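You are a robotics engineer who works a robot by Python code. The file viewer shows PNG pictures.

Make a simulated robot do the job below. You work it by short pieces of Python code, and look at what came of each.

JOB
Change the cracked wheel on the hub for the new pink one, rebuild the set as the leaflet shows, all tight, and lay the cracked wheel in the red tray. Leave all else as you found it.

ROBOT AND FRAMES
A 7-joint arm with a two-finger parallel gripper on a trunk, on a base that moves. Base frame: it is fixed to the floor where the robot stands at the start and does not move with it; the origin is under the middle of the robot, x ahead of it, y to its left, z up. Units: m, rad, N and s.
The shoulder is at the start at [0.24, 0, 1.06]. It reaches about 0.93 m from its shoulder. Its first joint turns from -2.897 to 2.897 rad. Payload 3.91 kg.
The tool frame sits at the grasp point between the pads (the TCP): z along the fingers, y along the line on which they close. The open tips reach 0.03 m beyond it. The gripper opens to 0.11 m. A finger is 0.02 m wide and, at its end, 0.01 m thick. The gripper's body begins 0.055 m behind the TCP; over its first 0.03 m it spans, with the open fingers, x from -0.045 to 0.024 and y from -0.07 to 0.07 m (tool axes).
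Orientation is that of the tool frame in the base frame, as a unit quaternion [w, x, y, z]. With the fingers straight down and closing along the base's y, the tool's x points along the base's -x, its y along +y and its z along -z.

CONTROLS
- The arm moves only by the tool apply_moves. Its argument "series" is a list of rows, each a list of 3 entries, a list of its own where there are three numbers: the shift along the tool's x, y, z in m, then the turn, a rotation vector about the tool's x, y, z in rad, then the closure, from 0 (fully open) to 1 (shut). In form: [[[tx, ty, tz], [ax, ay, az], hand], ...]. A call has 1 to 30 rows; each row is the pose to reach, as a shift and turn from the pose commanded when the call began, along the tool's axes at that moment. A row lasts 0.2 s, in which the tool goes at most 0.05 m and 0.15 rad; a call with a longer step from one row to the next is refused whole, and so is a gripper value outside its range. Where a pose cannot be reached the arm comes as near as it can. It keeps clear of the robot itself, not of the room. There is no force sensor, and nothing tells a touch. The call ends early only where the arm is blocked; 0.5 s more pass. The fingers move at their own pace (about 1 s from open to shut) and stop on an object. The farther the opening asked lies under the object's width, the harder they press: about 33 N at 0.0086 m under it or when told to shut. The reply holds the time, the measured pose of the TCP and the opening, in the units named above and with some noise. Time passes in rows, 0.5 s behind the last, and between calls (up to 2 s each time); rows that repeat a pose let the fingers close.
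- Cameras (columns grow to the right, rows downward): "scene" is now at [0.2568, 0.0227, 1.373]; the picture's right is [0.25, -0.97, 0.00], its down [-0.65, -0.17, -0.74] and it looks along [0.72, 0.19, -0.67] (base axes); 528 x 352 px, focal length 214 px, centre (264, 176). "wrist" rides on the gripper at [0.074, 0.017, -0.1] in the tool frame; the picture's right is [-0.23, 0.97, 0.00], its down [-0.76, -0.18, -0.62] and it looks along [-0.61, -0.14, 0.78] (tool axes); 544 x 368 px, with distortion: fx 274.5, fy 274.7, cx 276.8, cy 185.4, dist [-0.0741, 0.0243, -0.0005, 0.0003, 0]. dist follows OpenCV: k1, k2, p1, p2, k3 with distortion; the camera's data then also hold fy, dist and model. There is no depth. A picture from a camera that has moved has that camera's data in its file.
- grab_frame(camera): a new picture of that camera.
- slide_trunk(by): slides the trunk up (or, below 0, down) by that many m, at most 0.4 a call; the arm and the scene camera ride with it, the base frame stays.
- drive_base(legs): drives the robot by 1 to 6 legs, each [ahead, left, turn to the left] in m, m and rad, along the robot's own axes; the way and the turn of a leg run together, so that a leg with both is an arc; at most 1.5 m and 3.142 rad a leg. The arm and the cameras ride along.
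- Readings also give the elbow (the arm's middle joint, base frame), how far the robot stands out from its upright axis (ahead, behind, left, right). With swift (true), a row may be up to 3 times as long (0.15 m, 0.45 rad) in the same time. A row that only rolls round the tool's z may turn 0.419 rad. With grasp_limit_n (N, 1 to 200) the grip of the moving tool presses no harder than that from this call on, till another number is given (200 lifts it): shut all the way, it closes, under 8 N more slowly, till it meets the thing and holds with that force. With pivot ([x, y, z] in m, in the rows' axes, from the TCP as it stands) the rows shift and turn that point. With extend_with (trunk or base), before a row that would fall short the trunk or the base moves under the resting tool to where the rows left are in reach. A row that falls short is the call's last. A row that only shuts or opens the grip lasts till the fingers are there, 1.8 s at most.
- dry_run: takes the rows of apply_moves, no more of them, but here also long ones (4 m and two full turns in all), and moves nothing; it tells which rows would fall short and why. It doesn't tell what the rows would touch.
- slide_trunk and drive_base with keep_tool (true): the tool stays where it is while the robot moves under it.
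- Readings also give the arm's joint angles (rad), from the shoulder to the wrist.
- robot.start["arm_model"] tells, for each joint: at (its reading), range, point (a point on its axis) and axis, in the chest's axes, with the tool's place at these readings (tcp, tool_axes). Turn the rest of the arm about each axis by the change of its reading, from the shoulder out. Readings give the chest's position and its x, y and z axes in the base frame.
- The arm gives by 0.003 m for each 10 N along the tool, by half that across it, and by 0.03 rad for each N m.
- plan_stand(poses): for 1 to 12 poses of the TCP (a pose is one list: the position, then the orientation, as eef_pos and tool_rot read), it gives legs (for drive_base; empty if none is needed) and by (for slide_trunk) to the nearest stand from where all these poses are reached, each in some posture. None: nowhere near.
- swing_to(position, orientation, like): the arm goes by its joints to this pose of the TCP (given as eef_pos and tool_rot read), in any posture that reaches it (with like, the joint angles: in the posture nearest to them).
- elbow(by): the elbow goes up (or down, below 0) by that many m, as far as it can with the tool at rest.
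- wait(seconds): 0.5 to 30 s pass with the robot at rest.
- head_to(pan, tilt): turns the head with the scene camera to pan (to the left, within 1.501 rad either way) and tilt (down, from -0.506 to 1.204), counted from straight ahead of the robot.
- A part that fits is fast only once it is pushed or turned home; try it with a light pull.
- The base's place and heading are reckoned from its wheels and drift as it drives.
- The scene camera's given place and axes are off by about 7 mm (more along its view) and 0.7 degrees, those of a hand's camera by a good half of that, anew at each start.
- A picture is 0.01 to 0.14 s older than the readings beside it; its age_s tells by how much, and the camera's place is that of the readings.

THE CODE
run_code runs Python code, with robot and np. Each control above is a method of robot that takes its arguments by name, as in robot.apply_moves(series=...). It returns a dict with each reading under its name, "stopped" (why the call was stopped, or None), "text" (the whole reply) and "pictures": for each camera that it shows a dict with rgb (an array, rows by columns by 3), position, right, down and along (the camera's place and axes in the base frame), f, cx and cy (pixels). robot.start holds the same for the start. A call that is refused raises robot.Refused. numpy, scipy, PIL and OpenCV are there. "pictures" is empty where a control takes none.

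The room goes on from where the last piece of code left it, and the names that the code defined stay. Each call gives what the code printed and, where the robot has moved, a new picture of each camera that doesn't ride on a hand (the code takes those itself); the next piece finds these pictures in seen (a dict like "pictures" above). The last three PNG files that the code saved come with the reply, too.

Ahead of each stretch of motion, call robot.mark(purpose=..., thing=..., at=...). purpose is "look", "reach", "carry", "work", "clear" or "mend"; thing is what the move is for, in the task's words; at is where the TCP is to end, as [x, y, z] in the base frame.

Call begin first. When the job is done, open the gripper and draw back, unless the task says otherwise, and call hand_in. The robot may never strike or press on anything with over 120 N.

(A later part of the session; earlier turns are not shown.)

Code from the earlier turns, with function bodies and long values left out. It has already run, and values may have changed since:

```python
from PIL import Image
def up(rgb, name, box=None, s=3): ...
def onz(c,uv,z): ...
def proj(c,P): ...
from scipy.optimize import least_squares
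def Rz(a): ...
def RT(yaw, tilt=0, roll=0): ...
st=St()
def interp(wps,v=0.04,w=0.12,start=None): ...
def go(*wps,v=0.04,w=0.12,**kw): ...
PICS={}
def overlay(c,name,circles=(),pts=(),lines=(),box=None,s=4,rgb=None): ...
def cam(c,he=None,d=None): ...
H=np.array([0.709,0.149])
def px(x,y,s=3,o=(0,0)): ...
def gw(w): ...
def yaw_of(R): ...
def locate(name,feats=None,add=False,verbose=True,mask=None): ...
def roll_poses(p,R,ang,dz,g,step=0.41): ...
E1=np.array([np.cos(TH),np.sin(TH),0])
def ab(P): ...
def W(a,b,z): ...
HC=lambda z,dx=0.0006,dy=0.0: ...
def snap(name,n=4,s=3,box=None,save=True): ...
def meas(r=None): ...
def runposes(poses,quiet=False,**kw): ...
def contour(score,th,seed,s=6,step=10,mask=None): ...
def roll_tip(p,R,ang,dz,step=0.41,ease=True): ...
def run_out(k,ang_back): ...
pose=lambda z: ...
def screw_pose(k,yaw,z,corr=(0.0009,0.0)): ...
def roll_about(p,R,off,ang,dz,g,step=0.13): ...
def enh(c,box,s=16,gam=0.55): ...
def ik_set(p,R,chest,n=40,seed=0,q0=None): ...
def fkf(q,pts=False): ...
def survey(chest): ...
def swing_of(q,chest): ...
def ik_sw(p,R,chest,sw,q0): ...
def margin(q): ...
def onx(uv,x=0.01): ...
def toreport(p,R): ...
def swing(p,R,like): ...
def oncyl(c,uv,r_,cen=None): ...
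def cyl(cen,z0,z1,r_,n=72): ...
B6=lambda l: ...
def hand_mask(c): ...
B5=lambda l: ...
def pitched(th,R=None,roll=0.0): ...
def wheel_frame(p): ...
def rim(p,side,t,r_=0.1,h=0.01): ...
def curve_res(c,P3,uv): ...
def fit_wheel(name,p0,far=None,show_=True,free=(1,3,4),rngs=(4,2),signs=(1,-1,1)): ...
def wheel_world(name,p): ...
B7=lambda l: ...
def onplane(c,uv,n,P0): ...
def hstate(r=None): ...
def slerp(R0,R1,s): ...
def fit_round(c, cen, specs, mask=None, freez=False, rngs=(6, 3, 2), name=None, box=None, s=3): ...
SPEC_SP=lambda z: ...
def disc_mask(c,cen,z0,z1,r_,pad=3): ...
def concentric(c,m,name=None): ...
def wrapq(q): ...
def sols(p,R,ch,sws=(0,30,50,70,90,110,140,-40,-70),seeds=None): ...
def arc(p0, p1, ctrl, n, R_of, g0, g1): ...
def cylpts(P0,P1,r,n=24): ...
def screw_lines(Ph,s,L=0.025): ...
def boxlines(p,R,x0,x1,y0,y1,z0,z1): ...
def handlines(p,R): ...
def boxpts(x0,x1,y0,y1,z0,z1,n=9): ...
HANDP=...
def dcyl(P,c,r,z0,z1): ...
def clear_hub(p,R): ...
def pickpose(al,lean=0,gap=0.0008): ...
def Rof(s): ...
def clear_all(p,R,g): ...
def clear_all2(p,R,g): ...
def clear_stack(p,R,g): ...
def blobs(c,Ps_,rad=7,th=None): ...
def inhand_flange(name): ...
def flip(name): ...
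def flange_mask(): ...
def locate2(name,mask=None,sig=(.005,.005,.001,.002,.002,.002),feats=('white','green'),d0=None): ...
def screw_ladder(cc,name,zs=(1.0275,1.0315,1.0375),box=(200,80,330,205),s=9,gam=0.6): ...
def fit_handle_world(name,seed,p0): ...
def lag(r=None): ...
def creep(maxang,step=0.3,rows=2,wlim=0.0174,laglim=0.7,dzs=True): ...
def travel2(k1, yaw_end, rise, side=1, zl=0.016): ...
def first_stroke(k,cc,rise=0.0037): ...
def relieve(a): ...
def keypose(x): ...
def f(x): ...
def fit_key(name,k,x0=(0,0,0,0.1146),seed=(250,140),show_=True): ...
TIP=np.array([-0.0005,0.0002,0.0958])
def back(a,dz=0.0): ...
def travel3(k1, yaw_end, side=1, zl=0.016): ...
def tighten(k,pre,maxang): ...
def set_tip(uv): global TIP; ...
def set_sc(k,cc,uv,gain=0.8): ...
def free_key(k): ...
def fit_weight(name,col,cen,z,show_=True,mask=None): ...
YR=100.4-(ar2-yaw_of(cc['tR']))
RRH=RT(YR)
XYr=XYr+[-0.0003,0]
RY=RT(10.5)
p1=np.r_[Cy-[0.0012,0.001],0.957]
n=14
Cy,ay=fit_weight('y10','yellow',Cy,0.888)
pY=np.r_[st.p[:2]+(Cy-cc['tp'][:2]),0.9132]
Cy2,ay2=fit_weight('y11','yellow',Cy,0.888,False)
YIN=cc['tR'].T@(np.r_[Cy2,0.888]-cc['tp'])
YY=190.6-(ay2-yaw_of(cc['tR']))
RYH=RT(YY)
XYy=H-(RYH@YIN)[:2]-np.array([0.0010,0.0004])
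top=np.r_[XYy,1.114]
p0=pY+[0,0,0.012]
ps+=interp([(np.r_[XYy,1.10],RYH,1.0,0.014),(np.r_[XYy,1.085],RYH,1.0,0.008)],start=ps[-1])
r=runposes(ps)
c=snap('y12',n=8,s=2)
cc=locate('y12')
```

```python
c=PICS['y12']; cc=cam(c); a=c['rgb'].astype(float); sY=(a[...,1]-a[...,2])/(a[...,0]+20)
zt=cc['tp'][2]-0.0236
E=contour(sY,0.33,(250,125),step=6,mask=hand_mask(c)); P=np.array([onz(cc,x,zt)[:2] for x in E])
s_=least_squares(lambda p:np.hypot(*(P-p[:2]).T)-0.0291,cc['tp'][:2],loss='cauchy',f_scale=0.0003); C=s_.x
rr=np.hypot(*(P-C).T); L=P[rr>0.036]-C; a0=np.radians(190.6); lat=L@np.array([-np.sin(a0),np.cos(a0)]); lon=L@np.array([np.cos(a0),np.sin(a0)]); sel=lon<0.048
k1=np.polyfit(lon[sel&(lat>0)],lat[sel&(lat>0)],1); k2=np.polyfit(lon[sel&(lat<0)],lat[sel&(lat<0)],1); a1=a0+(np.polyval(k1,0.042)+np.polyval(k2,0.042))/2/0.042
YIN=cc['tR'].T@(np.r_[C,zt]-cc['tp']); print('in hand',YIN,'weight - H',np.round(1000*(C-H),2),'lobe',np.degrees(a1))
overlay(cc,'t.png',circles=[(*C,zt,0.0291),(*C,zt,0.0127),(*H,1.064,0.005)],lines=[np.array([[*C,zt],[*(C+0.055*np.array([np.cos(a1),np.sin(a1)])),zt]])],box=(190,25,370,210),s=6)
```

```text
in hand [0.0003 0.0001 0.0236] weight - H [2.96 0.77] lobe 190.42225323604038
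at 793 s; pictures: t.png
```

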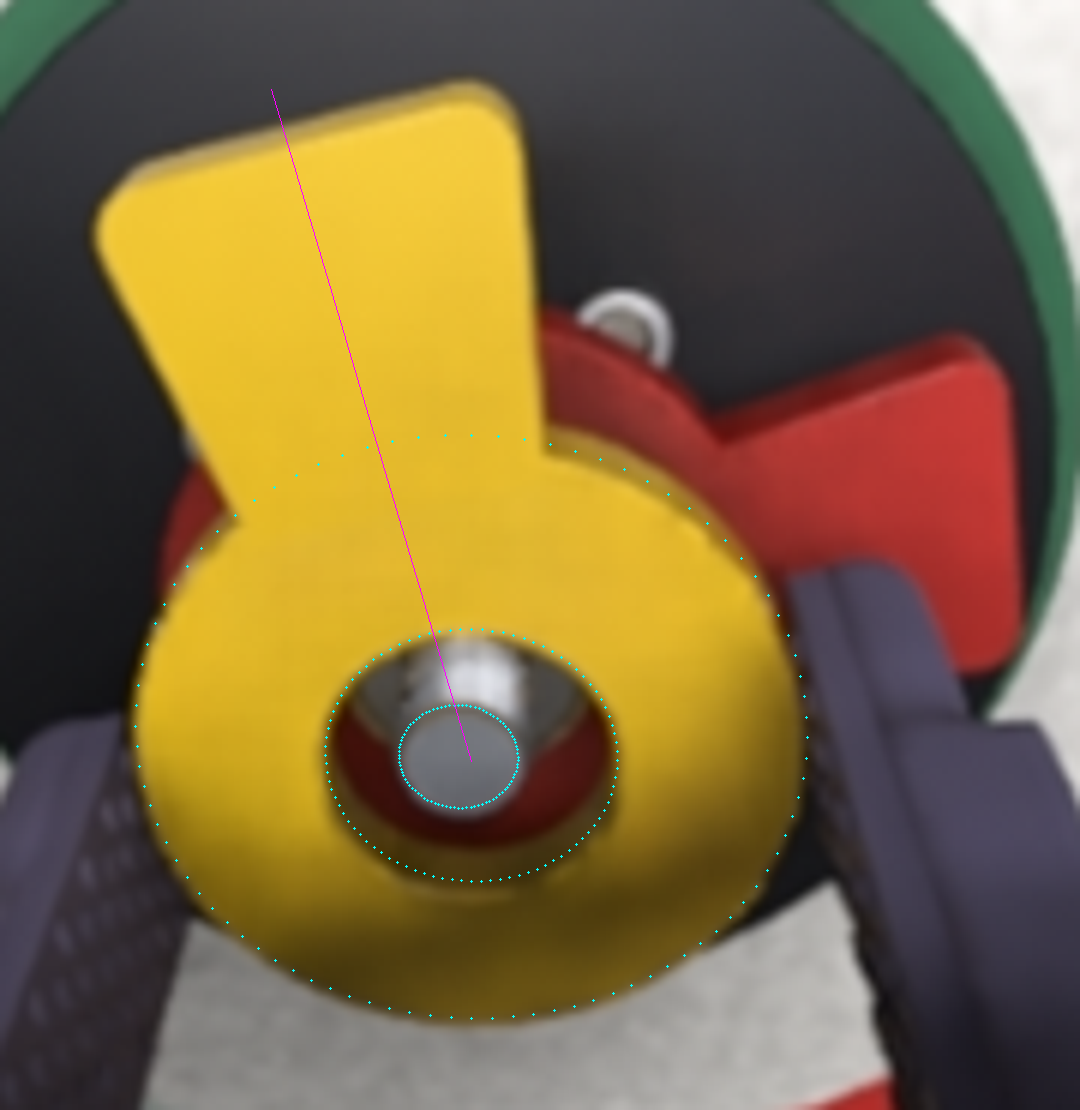

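```python
XYy=st.p[:2]+np.array([-0.0031,-0.0006])
r=go((np.r_[XYy,1.083],RYH,1.0,0.004),(np.r_[XYy,1.0718],RYH,1.0,0.003)); c=snap('y13',n=4,save=False); cc=locate('y13')
if cc['tp'][2]<1.0722:
    robot.mark(purpose='clear',thing='yellow weight',at=np.r_[XYy,1.115].tolist())
    r=runposes([(np.r_[XYy,1.0728],RYH,gw(0.068))],quiet=True)
    r=go((np.r_[XYy,1.115],RYH,gw(0.066),0.016)); c=snap('y14',n=6,save=False); cc=locate('y14')
    fit_weight('y14','yellow',H,1.0475)
```

```text
t 794.1 pos [0.712  0.1504 1.0708] err_mm [ 1.   1.2 -1. ] rot err [-0.002 -0.     0.005] w 0.0571 stop None q [0.494, 1.895, -1.414, 1.88, 1.927, -1.616, 1.246]
y13 tool [0.7114 0.1503 1.0717] -cmd [ 0.42  1.09 -0.1 ] -H [0.27 0.33] z axis [-0.0017 -0.0012 -1.    ] yaw 9.98 d [-1.  -0.8  0.2  0.8  1.6  0. ] [('white', 47), ('green', 58)]
t 796.1 pos [0.7119 0.1493 1.1145] err_mm [ 0.9  0.1 -0.5] rot err [-0.002 -0.     0.005] w 0.0661 stop None q [0.49, 1.95, -1.351, 1.82, 1.995, -1.677, 1.222]
y14 tool [0.7117 0.1502 1.1148] -cmd [ 0.7   1.01 -0.25] -H [0.55 0.25] z axis [-0.0003 -0.0013 -1.    ] yaw 9.94 d [-1.3 -0.   0.1  0.3 -0.  -0. ] [('white', 59), ('green', 90)]
y14 yellow centre [0.7111 0.1503] [0.     0.0003] r 0.0292 lobe 190.1 reach 0.052
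at 796 s; pictures: scene, t.png
```

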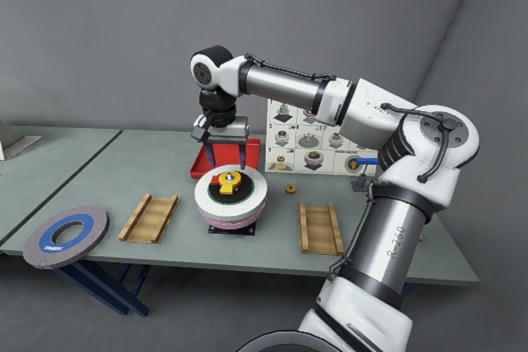

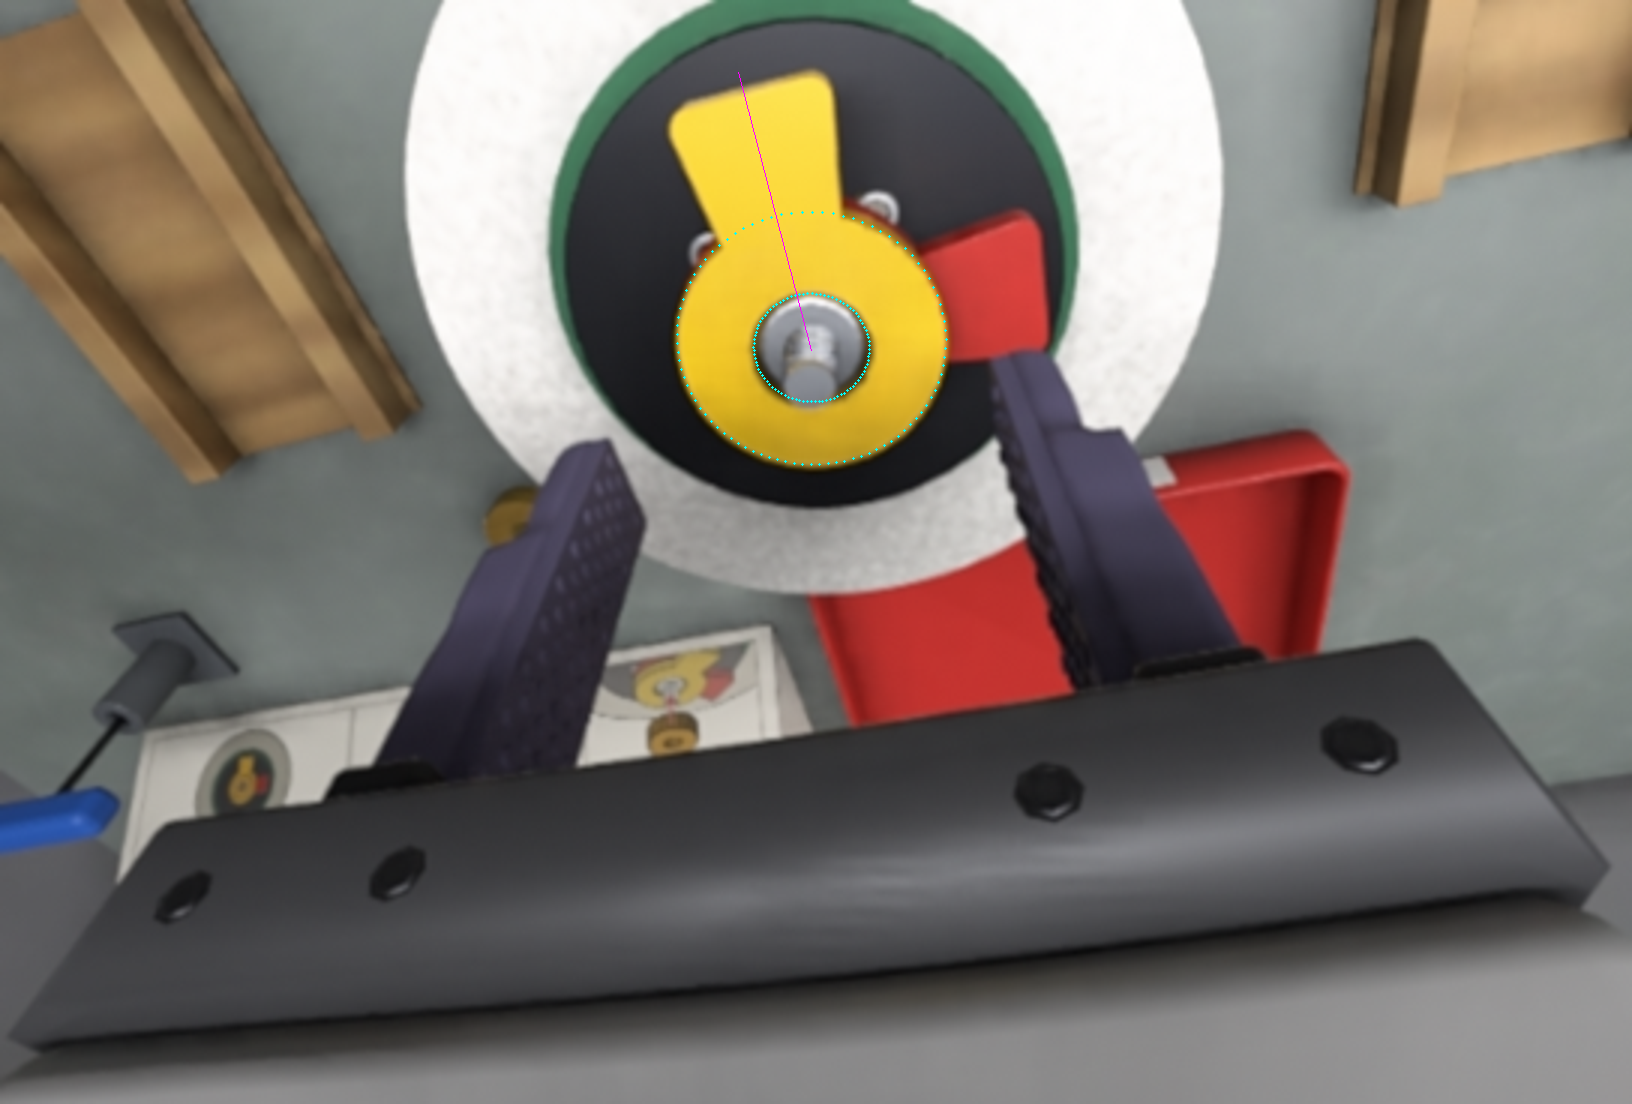

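```python
c10=cam(PICS['y10']); Cn=onz(c10,px(1234,212,3),0.8945)[:2]; print(Cn,ab(np.r_[Cn,0]))
RN=RT(100.35); robot.mark(purpose='reach',thing='brass knurled nut',at=[Cn[0],Cn[1],0.9125])
p1=np.r_[Cn-[0.0020,0.0008],0.955]; n=13
ps=arc(st.p,p1,[st.p+[0.06,-0.07,0.02],p1+[-0.0,0.0,0.16]],n,lambda s:RT(YY+(100.35-YY)*min(1,s*n/(n-2))),st.g,gw(0.054))
def clear_w(p,R,g):
    w=(1-g)*0.055
    P=p+np.vstack([HANDP,boxpts(-0.01,0.01,-w-0.012,w+0.012,-0.055,0.03,5)])@R.T
    return np.round(1000*np.array([dcyl(P,H,0.1,0.955,1.012),dcyl(P,H,0.055,1,1.048),dcyl(P,H,0.006,1,1.064),0.21-((P[:,:2]-H)@E1[:2]).max()]))
print(np.min([clear_w(*x) for x in ps],0))
r=runposes(ps); c=snap('n20',n=8,save=False); cc=cam(c)
Cn,_=fit_round(cc,Cn,[(0.8945,0.0197,dict(minv=6),(0,360)),(0.8945,0.006,dict(minv=6),(0,360))],hand_mask(c),name='t.png',box=(225,70,320,165),s=9)
print('tool - nut',np.round(1000*(cc['tp'][:2]-Cn),2),cc['tp'][2])
```

```text
[ 0.8678 -0.0025] [ 0.1267 -0.1782  0.    ]
[52. 40. 25. 29.]
t 799.3 pos [ 0.8672 -0.0013  0.953 ] err_mm [ 1.4  2.1 -2. ] rot err [-0.003  0.003 -0.002] w 0.0542 stop None q [0.656, 1.599, -1.518, 1.553, 1.599, -1.628, -0.853]
centre [ 0.8676 -0.0025] dz 0.0 dr [-0.07  0.73] n [120, 120] med 0.07
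tool - nut [-0.36  1.21] 0.9535401681968217
at 799 s; pictures: scene, t.png
```

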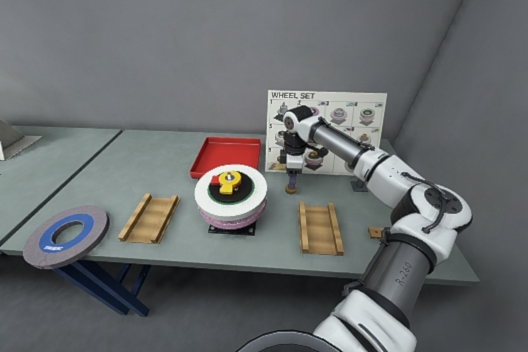

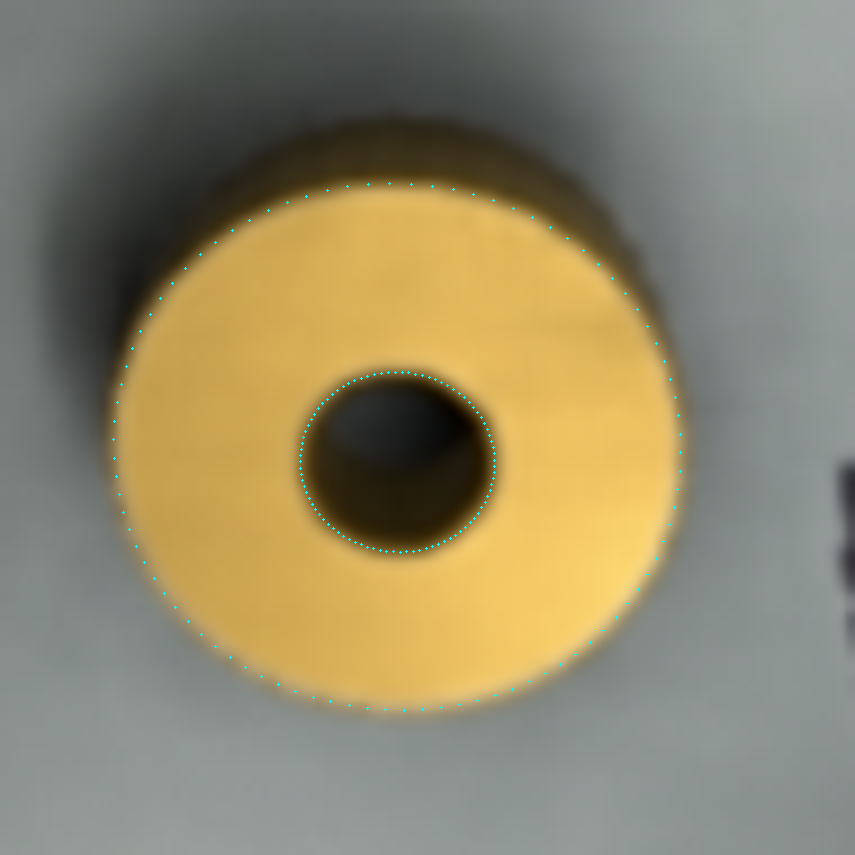

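```python
pN=np.r_[st.p[:2]+(Cn-cc['tp'][:2]),0.9138]
r=go((pN+[0,0,0.006],RN,gw(0.052),0.02),(pN,RN,gw(0.048),0.006))
r=runposes([(pN,RN,gw(0.042)),(pN,RN,1.0)]); c=snap('n21',n=6,save=False); cc=cam(c); print(cc['tp'])
Cn2,_=fit_round(cc,Cn,[(0.8945,0.0197,dict(minv=6),(0,360)),(0.8945,0.0067,dict(minv=6),(0,360))],hand_mask(c))
NIN=cc['tR'].T@(np.r_[Cn2,0.8945]-cc['tp']); print('in hand (top)',NIN)
assert 0.037<r['gripper_width']<0.041 and np.abs(NIN[:2]).max()<0.002
robot.mark(purpose='carry',thing='brass knurled nut',at=HC(1.086).tolist())
RNH=RT(240.0); XYn=H-(RNH@NIN)[:2]-np.array([0.0006,0.0006])
top=np.r_[XYn,1.112]; p0=pN+[0,0,0.014]; n=19
ps=[(p0,RN,1.0)]+arc(p0,top,[p0+[-0.01,0.0,0.20],top+[0.07,-0.07,0.03],top+[0.01,-0.01,0.02]],n,lambda s:RT(100.35+139.65*np.clip((s*n-2)/(n-2),0,1)),1.0,1.0)
ps+=[(np.r_[XYn,1.102],RNH,1.0)]
print(np.min([clear_w(*x) for x in ps],0),[np.round(ab(p),3).tolist() for p,R,g in ps])
r=runposes(ps); c=snap('n22',n=8,s=2); cc=locate('n22')
print('nut - H',np.round(1000*((cc['tp']+cc['tR']@NIN)[:2]-H),2))
```

```text
t 800.7 pos [ 0.8671 -0.0031  0.9134] err_mm [ 0.9  1.5 -0.4] rot err [-0.002  0.004 -0.002] w 0.0481 stop None q [0.66, 1.555, -1.573, 1.555, 1.557, -1.573, -0.857]
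t 802.1 pos [ 0.8671 -0.0031  0.9135] err_mm [ 0.9  1.5 -0.3] rot err [-0.002  0.004 -0.002] w 0.0392 stop None q [0.66, 1.555, -1.573, 1.555, 1.557, -1.573, -0.857]
[ 0.8675 -0.0031  0.9138]
centre [ 0.8675 -0.0022] dz 0.0 dr [0.05 0.13] n [69, 120] med 0.09
in hand (top) [-0.001  -0.0003  0.0193]
[60. 24.  8. 29.] [[0.125, -0.18, 0.928], [0.124, -0.179, 0.946], [0.122, -0.178, 0.965], [0.12, -0.176, 0.983], [0.118, -0.173, 1.001], [0.114, -0.169, 1.019], [0.11, -0.164, 1.036], [0.106, -0.158, 1.052], [0.1, -0.149, 1.068], [0.093, -0.14, 1.082], [0.086, -0.129, 1.095], [0.078, -0.116, 1.106], [0.069, -0.103, 1.115], [0.059, -0.088, 1.121], [0.049, -0.073, 1.125], [0.039, -0.058, 1.128], [0.029, -0.043, 1.128], [0.019, -0.027, 1.126], [0.009, -0.013, 1.122], [0.0, 0.0, 1.112], [0.0, 0.0, 1.102]]
t 806.8 pos [0.7144 0.1522 1.1022] err_mm [3.1 2.1 0.2] rot err [ 0.003  0.006 -0.004] w 0.0392 stop None q [0.449, 1.778, -1.262, 1.834, 1.866, -1.805, -2.733]
n22 tool [0.7127 0.1517 1.1019] -cmd [ 1.45  1.59 -0.07] -H [1.58 1.74] z axis [-0.0018  0.0031 -1.    ] yaw -120.15 d [-0.9  0.3  0.5 -0.1 -4.8 -0. ] [('white', 63), ('green', 69)]
nut - H [0.82 1.05]
at 807 s; pictures: scene, n22.png
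```

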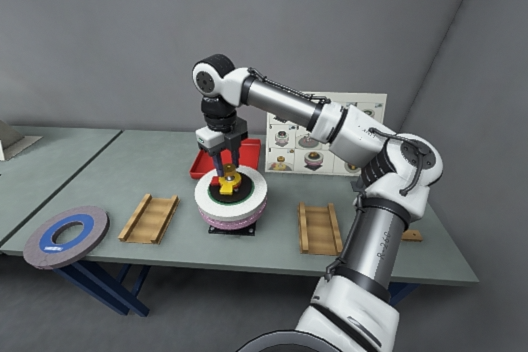

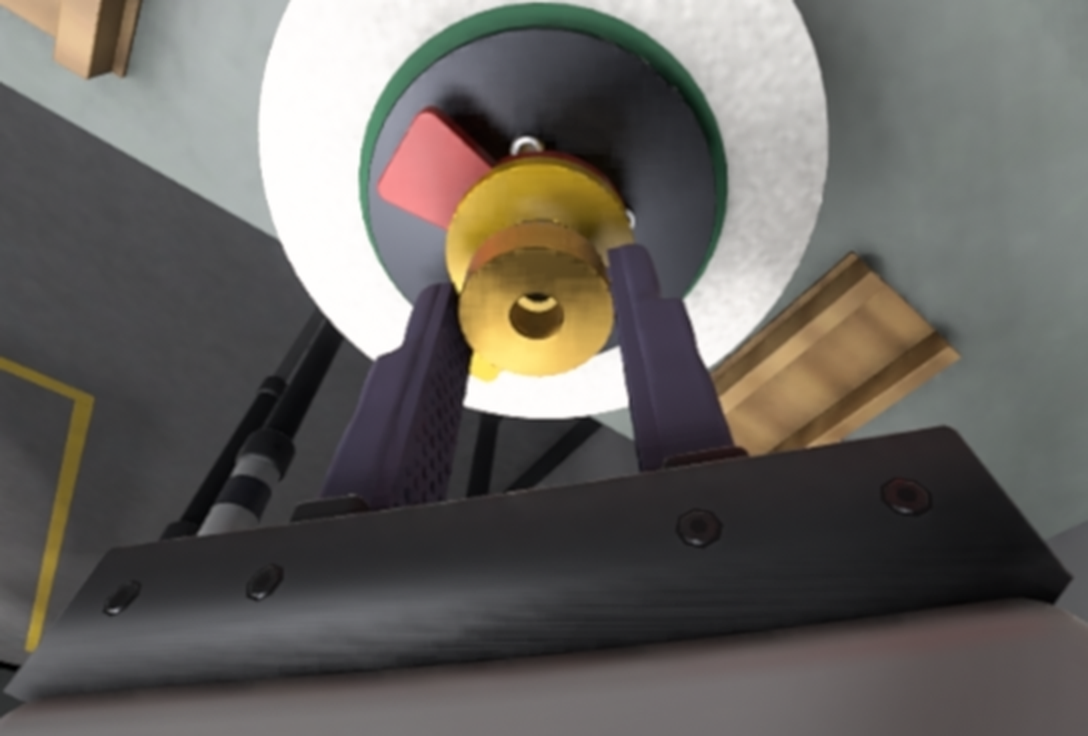

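```python
XYn=st.p[:2]+np.array([-0.0006,-0.0008])
r=go((np.r_[XYn,1.099],RNH,1.0,0.003),(np.r_[XYn,1.0862],RNH,1.0,0.003)); c=snap('n23',n=6,s=2); cc=locate('n23')
print('nut - H',np.round(1000*((cc['tp']+cc['tR']@NIN)[:2]-H),2),'nut top',(cc['tp']+cc['tR']@NIN)[2])
```

```text
t 808.5 pos [0.7119 0.1519 1.0895] err_mm [1.2 2.6 3.3] rot err [ 0.001  0.003 -0.004] w 0.0392 stop None q [0.461, 1.773, -1.288, 1.859, 1.854, -1.775, -2.728]
n23 tool [0.7111 0.1504 1.0879] -cmd [0.44 1.05 1.7 ] -H [-0.04  0.4 ] z axis [ 0.0024  0.0025 -1.    ] yaw -120.16 d [-1.1 -0.7 -0.  -0.2 -3.6 -0. ] [('white', 63), ('green', 67)]
nut - H [-0.72 -0.3 ] nut top 1.068562928283344
at 808 s; pictures: scene, n23.png
```

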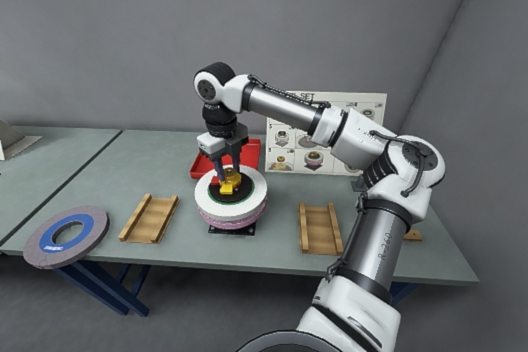

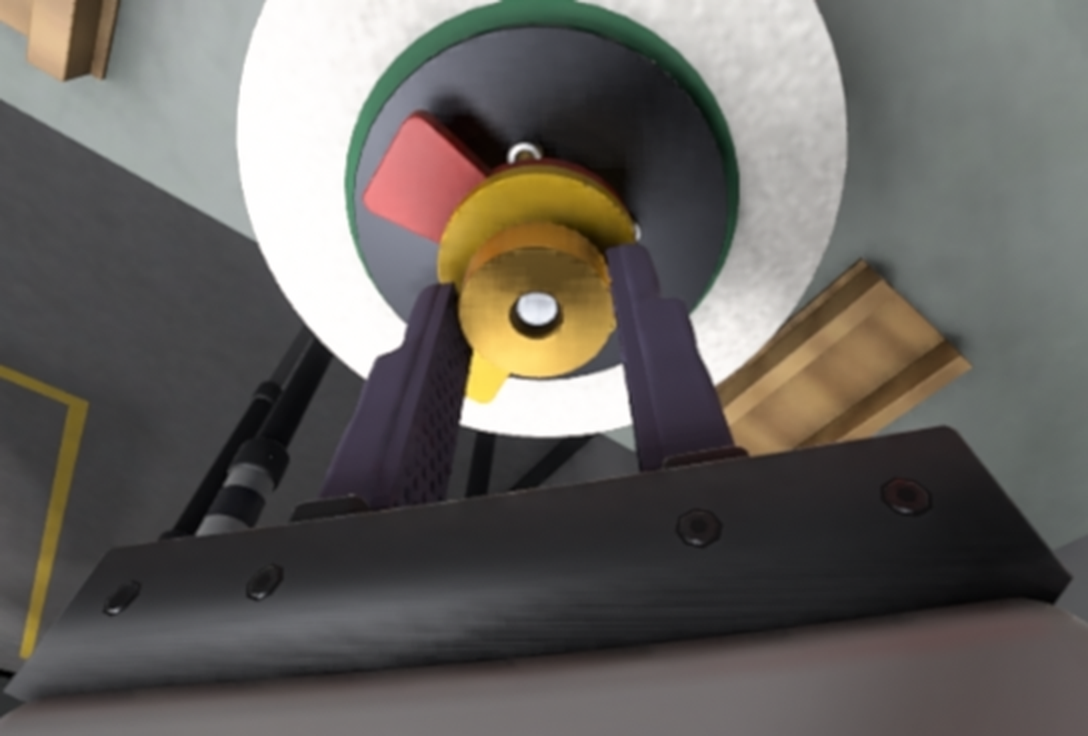

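```python
robot.mark(purpose='work',thing='screw down the brass knurled nut',at=HC(1.0813).tolist())
TIPK=TIP.copy(); TIP=NIN.copy()
p=st.p+[0.0004,0.0002,0.0003]
ps=[(p,st.R@Rz(0.12),1.0)]; p,R,_=ps[-1]
r=runposes(ps+roll_tip(p,R,5.48,-0.00134)); c=snap('n24',n=6,s=2); cc=locate('n24')
print('nut - H',np.round(1000*((cc['tp']+cc['tR']@NIN)[:2]-H),2),'nut top',(cc['tp']+cc['tR']@NIN)[2],lag())
```

```text
t 812.0 pos [0.7122 0.1507 1.0866] err_mm [1.8 0.8 1.4] rot err [-0.002  0.001  0.002] w 0.0392 stop None q [0.504, 1.979, -1.436, 1.861, 2.0, -1.578, 2.793]
n24 tool [0.7109 0.1507 1.0863] -cmd [0.48 0.77 1.09] -H [-0.31  0.7 ] z axis [ 0.004  -0.0024 -1.    ] yaw -80.69 d [-1.4 -0.4  0.2 -0.5 -4.8  0. ] [('white', 64), ('green', 62)]
nut - H [-0.33 -0.38] nut top 1.0669195356110324 0.10116227721854898
at 812 s; pictures: scene, n24.png
```

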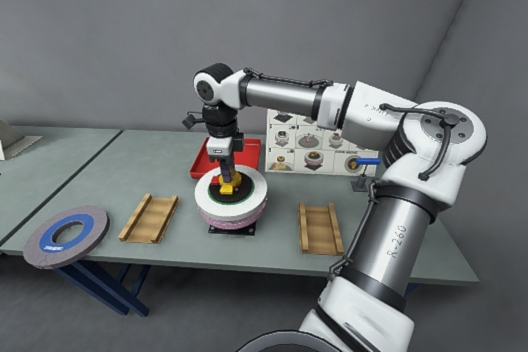

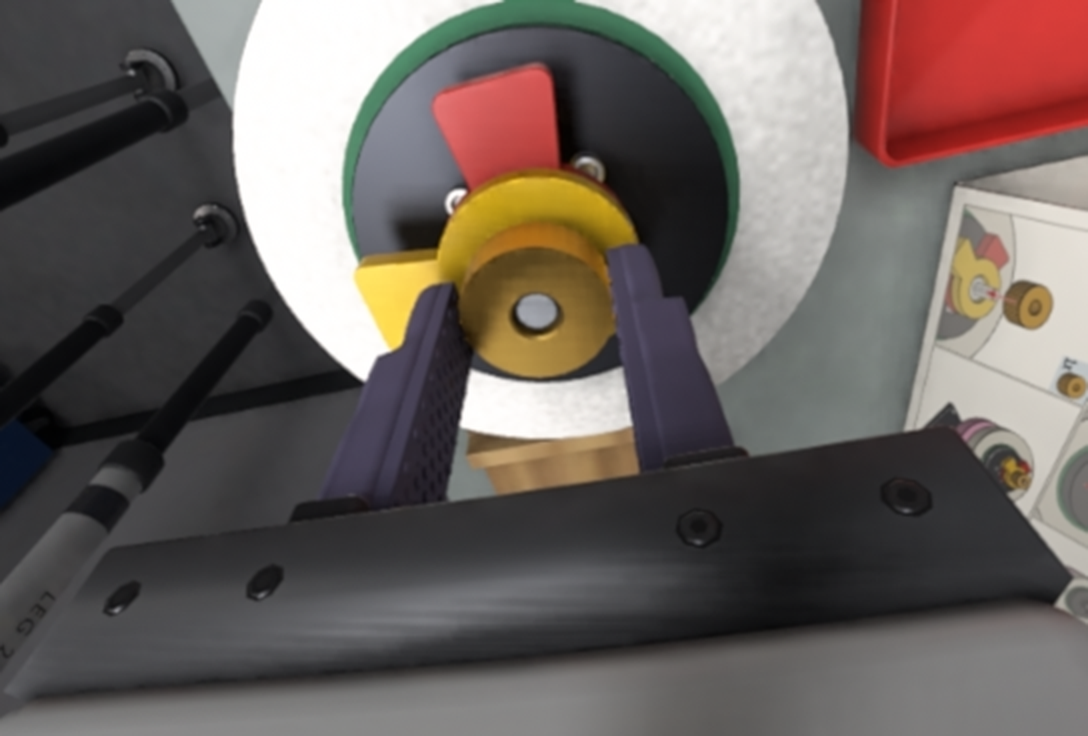

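```python
TIP=np.array([0,0,0.0193]); XYc=H+np.array([-0.0004,-0.0005])
def nut_back(z_now,ang):
    go_=gw(0.048)
    ps=[(st.p,st.R,go_)]
    p=np.r_[XYc,z_now]; R=st.R@Rz(-0.14); ps+=[(p,R,go_)]+roll_poses(p,R,-(ang-0.14),0,go_)
    p,R,_=ps[-1]; ps+=[(p,R,gw(0.043)),(p,R,1.0)]
    return runposes(ps,quiet=True)
def nut_state(name='b'):
    c=snap(name,n=4,save=False); cc=locate(name,verbose=False); t=flip(name)
    cen,dz=fit_round(t,(0,0),[(-0.0193,0.0197,dict(minv=6),(0,360)),(-0.0193,0.0068,dict(minv=6),(0,360))],hand_mask(c),freez=True)
    print('  TCP',cc['tp'][2].round(4),'-cmd',((cc['tp']-st.p)*1000).round(2),'lag',round((yaw_of(cc['tR'])-yaw_of(st.R)+180)%360-180,2),'w',st.last['gripper_width'],'j7',st.last['joint angles'][6]); return cc
zn=1.0863
for i in range(3):
    nut_back(zn,5.6); z0=meas()[0][2]
    r=runposes(roll_poses(st.p,st.R,5.6,-0.00134-0.0003,1.0),quiet=True); cc=nut_state(); zn-=0.00134
    if lag()>0.8: break
up(PICS['b']['rgb'],'b.png',s=2)
```

```text
centre [-0.0036  0.001 ] dz -4.63 dr [-0.   -1.57] n [50, 117] med 0.09
  TCP 1.0844 -cmd [ 0.08  1.43 -0.26] lag -0.02 w 0.0393 j7 2.813
centre [-0.0017  0.0004] dz 0.13 dr [ 0.   -1.81] n [66, 120] med 0.15
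  TCP 1.0829 -cmd [ 0.03  1.58 -0.44] lag 0.04 w 0.0393 j7 2.806
centre [-0.0019  0.0005] dz -0.24 dr [ 0.   -1.43] n [65, 110] med 0.42
  TCP 1.0816 -cmd [ 0.04  1.53 -0.35] lag -0.07 w 0.0393 j7 2.815
at 839 s; pictures: scene, b.png
```

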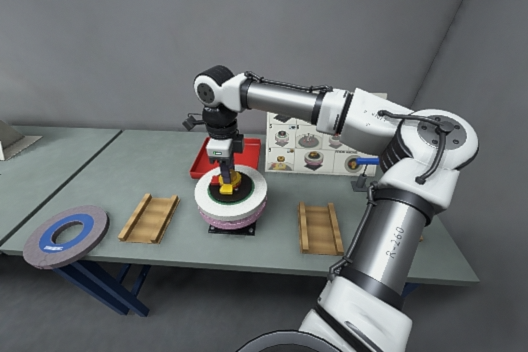

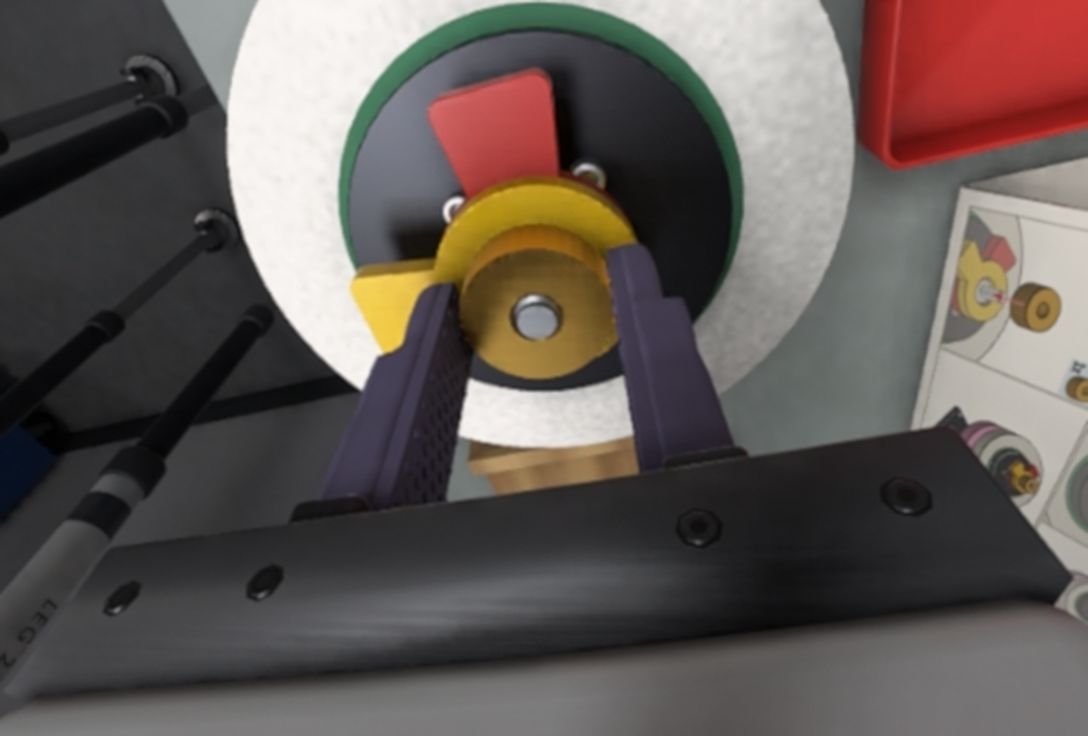

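```python
nut_back(zn,5.6)
r=runposes(roll_poses(st.p,st.R,2.8,-0.0007,1.0),quiet=True); print(round(lag(),2))
tot,hit=creep(2.8,step=0.7,rows=3,wlim=0.05,laglim=1.7)
cc=nut_state(); up(PICS['b']['rgb'],'b.png',s=2)
```

```text
-0.2
  +0.70 w 0.0394 lag 0.52 j7 0.710 z -39.5
  +1.40 w 0.0394 lag 0.41 j7 1.414 z -39.5
  +2.10 w 0.0391 lag 0.51 j7 2.108 z -39.6
  +2.80 w 0.0394 lag 0.51 j7 2.798 z -39.8
centre [-0.0015  0.0003] dz -0.17 dr [ 0.   -0.62] n [63, 102] med 0.18
  TCP 1.0806 -cmd [ 0.06  1.23 -0.57] lag 0.6 w 0.0394 j7 2.798
at 851 s; pictures: scene, b.png
```

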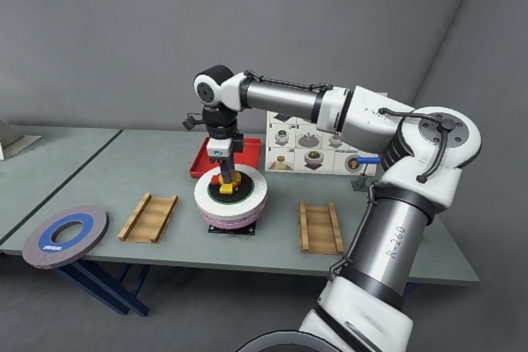

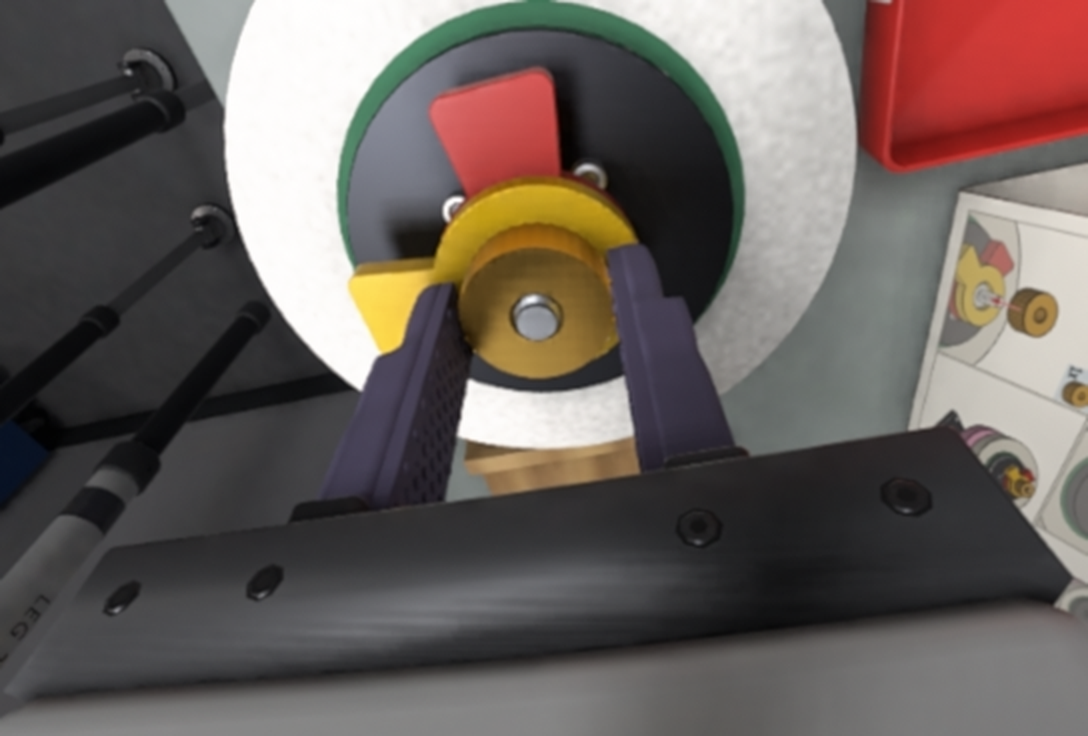

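```python
nut_back(1.0812,2.3)
tot,hit=creep(2.1,step=0.3,rows=2,wlim=0.05,laglim=1.5,dzs=False)
cc=nut_state(); up(PICS['b']['rgb'],'b.png',s=2)
```

```text
+0.30 w 0.0393 lag 1.07 j7 0.836 z -39.2
  +0.60 w 0.0393 lag 0.48 j7 1.134 z -39.3
  +0.90 w 0.0396 lag 0.64 j7 1.424 z -39.4
  +1.20 w 0.0391 lag 0.23 j7 1.714 z -39.5
  +1.50 w 0.0392 lag 0.36 j7 2.018 z -39.5
  +1.80 w 0.0392 lag 0.62 j7 2.309 z -39.5
  +2.10 w 0.0393 lag 0.43 j7 2.601 z -39.6
centre [-0.0014  0.0004] dz 0.05 dr [ 0.  -0.6] n [68, 118] med 0.24
  TCP 1.0802 -cmd [ 0.1   1.15 -0.95] lag 0.5 w 0.0393 j7 2.601
at 860 s; pictures: scene, b.png
```

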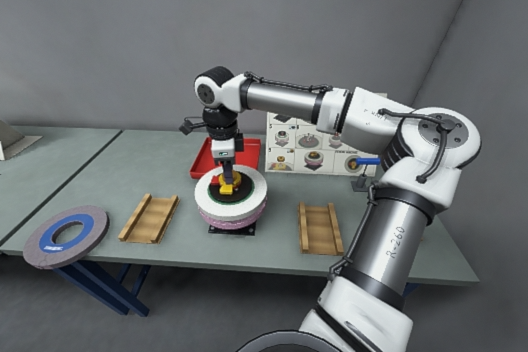

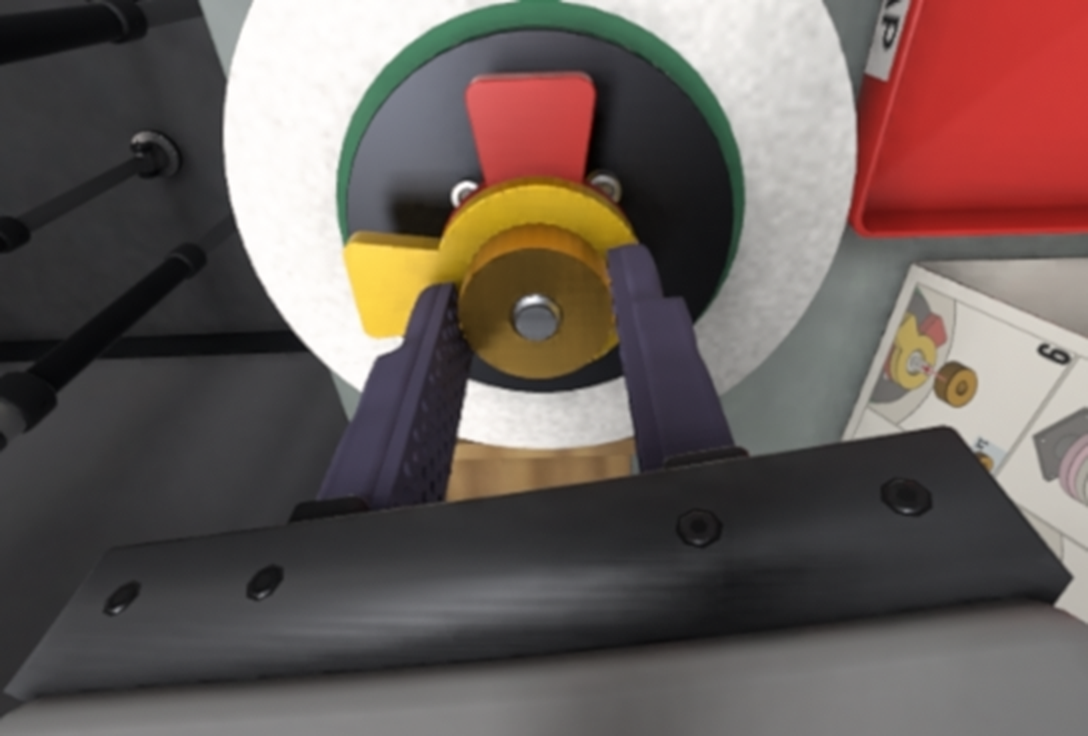

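```python
c=snap('n30',n=20,save=False); cc=locate('n30')
for k in ('w3','w4','w5','w6','n3','n4'):
    c_=PICS[k]; print(k,np.round(cam(c_)['tp'],4),round(yaw_of(cam(c_)['tR']),1),c_.get('w'))
ims=[enh(PICS[k],(220,105,320,200),s=5,gam=0.8) for k in ('w4','w5','w6','n23','n24','n30')]
Image.fromarray(np.vstack([np.hstack(ims[:3]),np.hstack(ims[3:])])).save('t.png')
```

```text
n30 tool [0.7108 0.1506 1.0802] -cmd [ 0.07  1.16 -0.96] -H [-0.33  0.66] z axis [ 0.0039 -0.0003 -1.    ] yaw -68.9 d [-1.  -0.2  0.4 -0.7 -3.1 -0. ] [('white', 63), ('green', 59)]
w3 [0.7085 0.1486 1.1118] 80.1 0.0656
w4 [0.7109 0.1493 1.0778] 80.0 0.0394
w5 [0.7106 0.1497 1.0794] 46.9 0.0394
w6 [0.7109 0.15   1.0803] 46.9 0.0394
n3 [0.7108 0.1499 1.0823] 47.0 0.0395
n4 [0.7107 0.1502 1.0837] 46.9 0.0394
at 860 s; pictures: t.png
```

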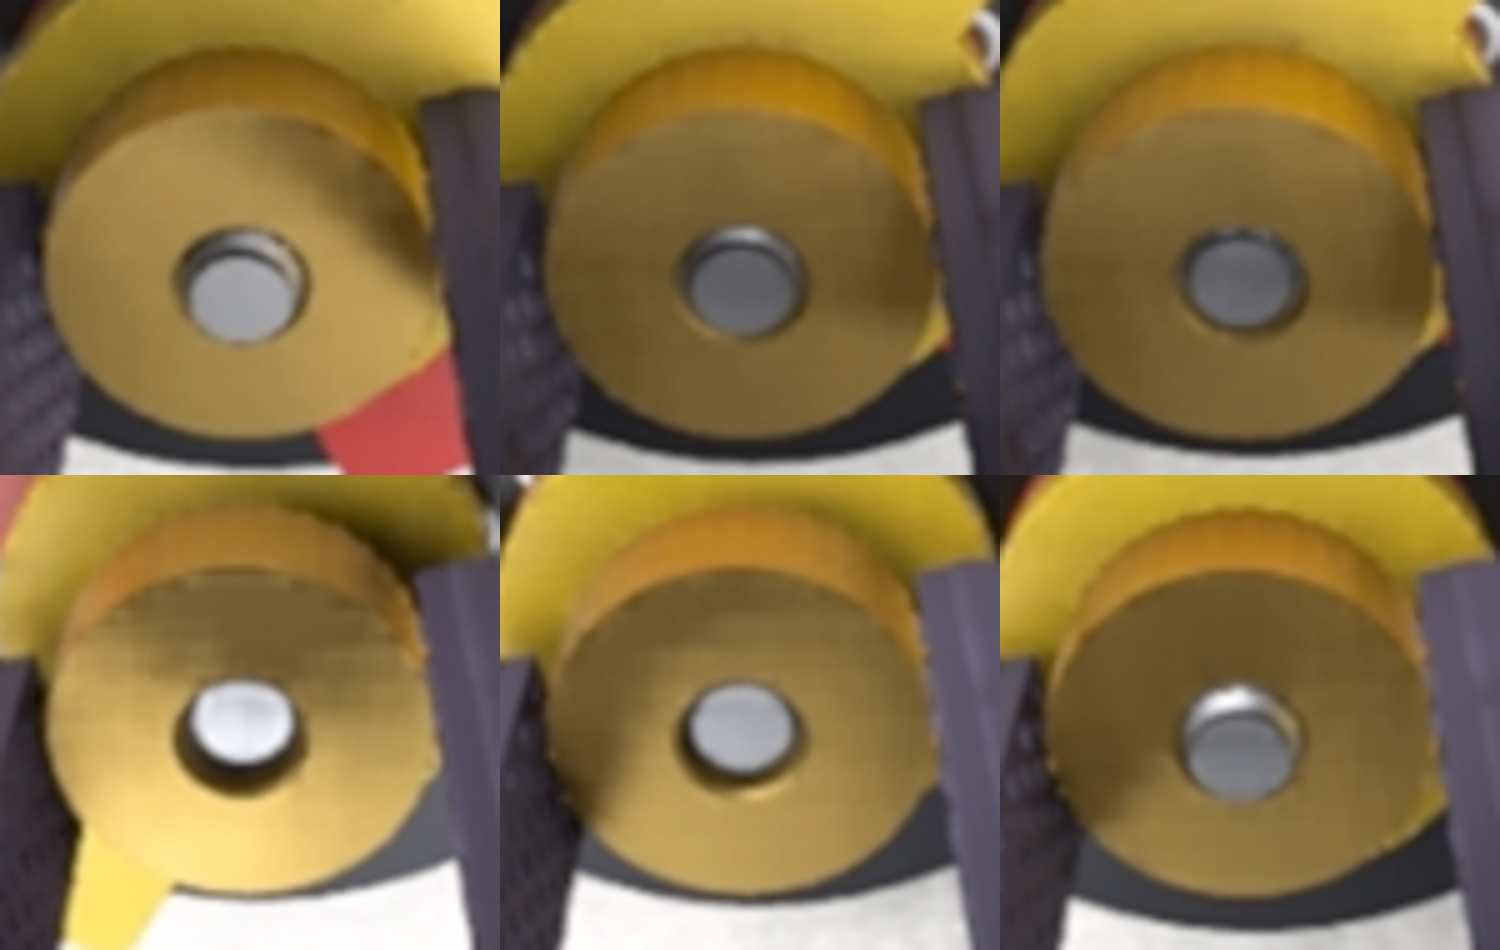

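```python
def nut_height(name,zs0,show_=None):
    c=PICS[name]; t=flip(name); a=c['rgb'].astype(float); m=hand_mask(c)
    cc=cam(c); zstud=1.064-cc['tp'][2]; znut=zstud-zs0
    # stud top: grey against brass
    cen,_=fit_round(t,(-0.0008,0),[(znut,0.0197,dict(minv=5),(0,360))],m,rngs=(5,2,1.5))
    tg=dict(t); tg['rgb']=np.repeat(np.clip(a[...,2:3]*1.6,0,255),3,2).astype(np.uint8)
    cs,_=fit_round(tg,cen,[(zstud,0.005,dict(minv=5),(100,260))],None,rngs=(3,1.5,1.2))
    # lateral x difference -> height difference
    cp=np.array(t['position']); slope=(cp[0]-cen[0])/(cp[2]-zstud)
    dz=zs0-(cs[0]-cen[0])/slope
    print('  =>',name,'stud above nut top %.2f mm'%(dz*1000),'dy',round((cs[1]-cen[1])*1000,2))
    if show_: overlay(t,show_,circles=[(*cen,znut,0.0197),(*cs,zstud,0.005)],box=(220,105,320,200),s=8)
for k,z in (('w4',0.002),('w5',0.0007),('w6',-0.0007),('n24',-0.0028),('n30',0.002)): nut_height(k,z,k+'o.png' if k in('w4','n30') else None)
```

```text
centre [-0.0011  0.0003] dz -0.0 dr [-0.03] n [65] med 0.13
centre [-0.001   0.0001] dz 0.0 dr [0.22] n [53] med 0.1
  => w4 stud above nut top 1.86 mm dy -0.19
centre [-0.0014  0.0003] dz 0.0 dr [0.01] n [58] med 0.09
centre [-0.0014  0.    ] dz -0.0 dr [-0.02] n [53] med 0.11
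  => w5 stud above nut top 0.78 mm dy -0.27
centre [-0.0015  0.0026] dz 0.0 dr [1.35] n [46] med 0.67
centre [-0.001   0.0003] dz -0.0 dr [-0.02] n [53] med 0.05
  => w6 stud above nut top -1.55 mm dy -2.3
centre [-0.0012  0.0003] dz -0.0 dr [-0.] n [56] med 0.06
centre [-0.0012  0.0004] dz 0.0 dr [0.11] n [53] med 0.07
  => n24 stud above nut top -2.91 mm dy 0.08
centre [-0.0008  0.0002] dz -0.0 dr [-0.15] n [66] med 0.08
centre [-0.001   0.0002] dz -0.0 dr [-0.01] n [53] med 0.18
  => n30 stud above nut top 2.25 mm dy 0.06
at 860 s; pictures: w4o.png, n30o.png
```

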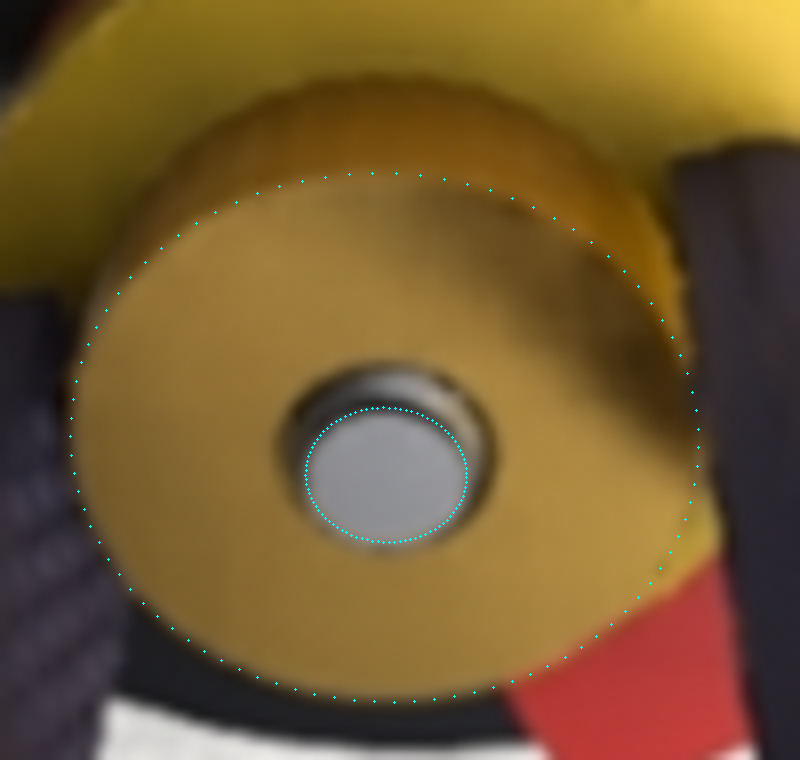

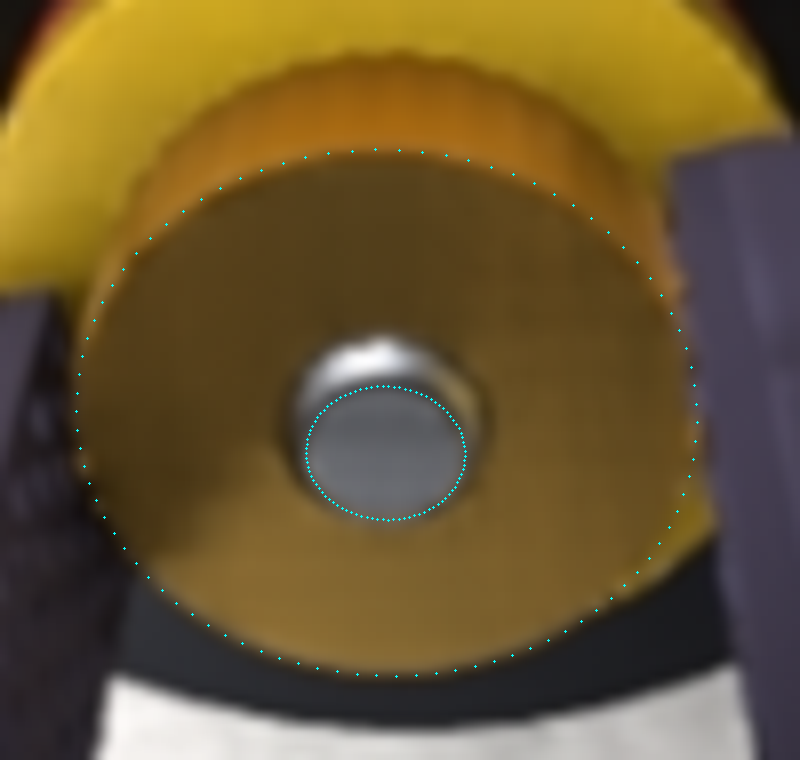

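```python
from scipy.ndimage import map_coordinates, gaussian_filter1d
def knurl(name,cen=(-0.0008,0.0002)):
    t=flip(name); g=PICS[name]['rgb'].astype(float)[...,:2].mean(2)
    th=np.radians(np.arange(-60,60,0.25)); rows=[]
    for z in np.arange(-0.0205,-0.037,-0.00025):
        uv=proj(t,np.c_[cen[0]+0.0198*np.cos(th),cen[1]+0.0198*np.sin(th),np.full(len(th),z)]); rows.append(map_coordinates(g,uv.T[::-1],order=3))
    A=np.array(rows); return A-gaussian_filter1d(A,20,axis=1),th
A,th=knurl('n30')
Image.fromarray(np.clip(128+A*25,0,255).astype(np.uint8)).resize((1440,400),Image.BICUBIC).save('t.png')
def phase(name,N=None):
    A,th=knurl(name); pr=A[8:52].mean(0); w=np.hanning(len(th)); Ns=np.arange(12,100) if N is None else [N]
    F=np.array([(pr*w*np.exp(-1j*n*th)).sum()/w.sum() for n in Ns]); i=np.abs(F).argmax(); return Ns[i],round(abs(F[i]),2),round(np.degrees(np.angle(F[i])),0)
print(phase('n30'),phase('b'),phase('n24'),phase('n23'))
```

```text
(np.int64(35), np.float64(0.43), np.float64(126.0)) (np.int64(35), np.float64(0.42), np.float64(125.0)) (np.int64(36), np.float64(0.47), np.float64(69.0)) (np.int64(36), np.float64(0.56), np.float64(78.0))
at 860 s; pictures: t.png
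```

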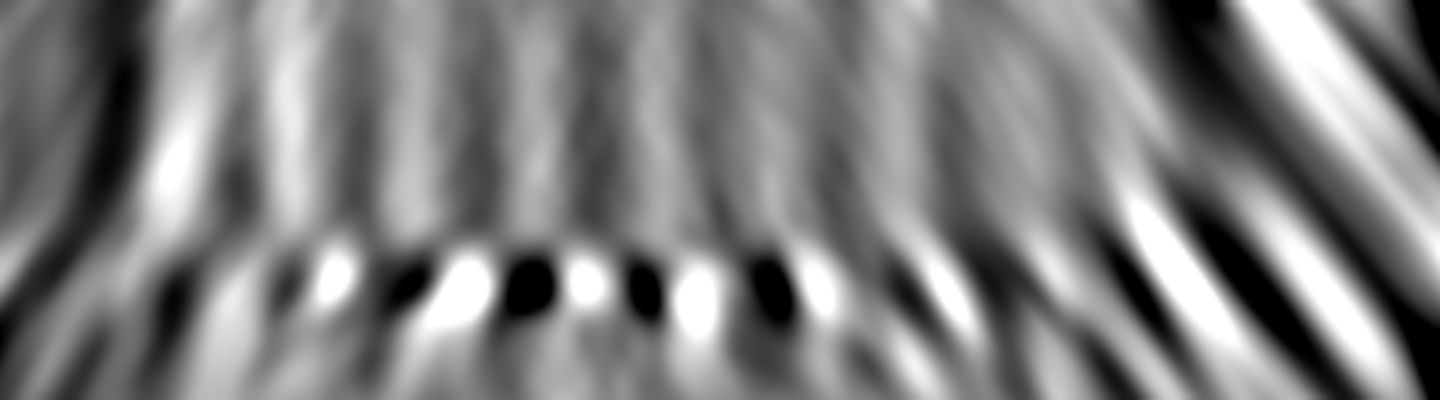

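```python
print(st.p, yaw_of(st.R), st.g)
```

```text
[0.7108 0.1495 1.0812] -69.39720937064452 1.0
at 860 s; pictures: none, as the robot has not moved
```

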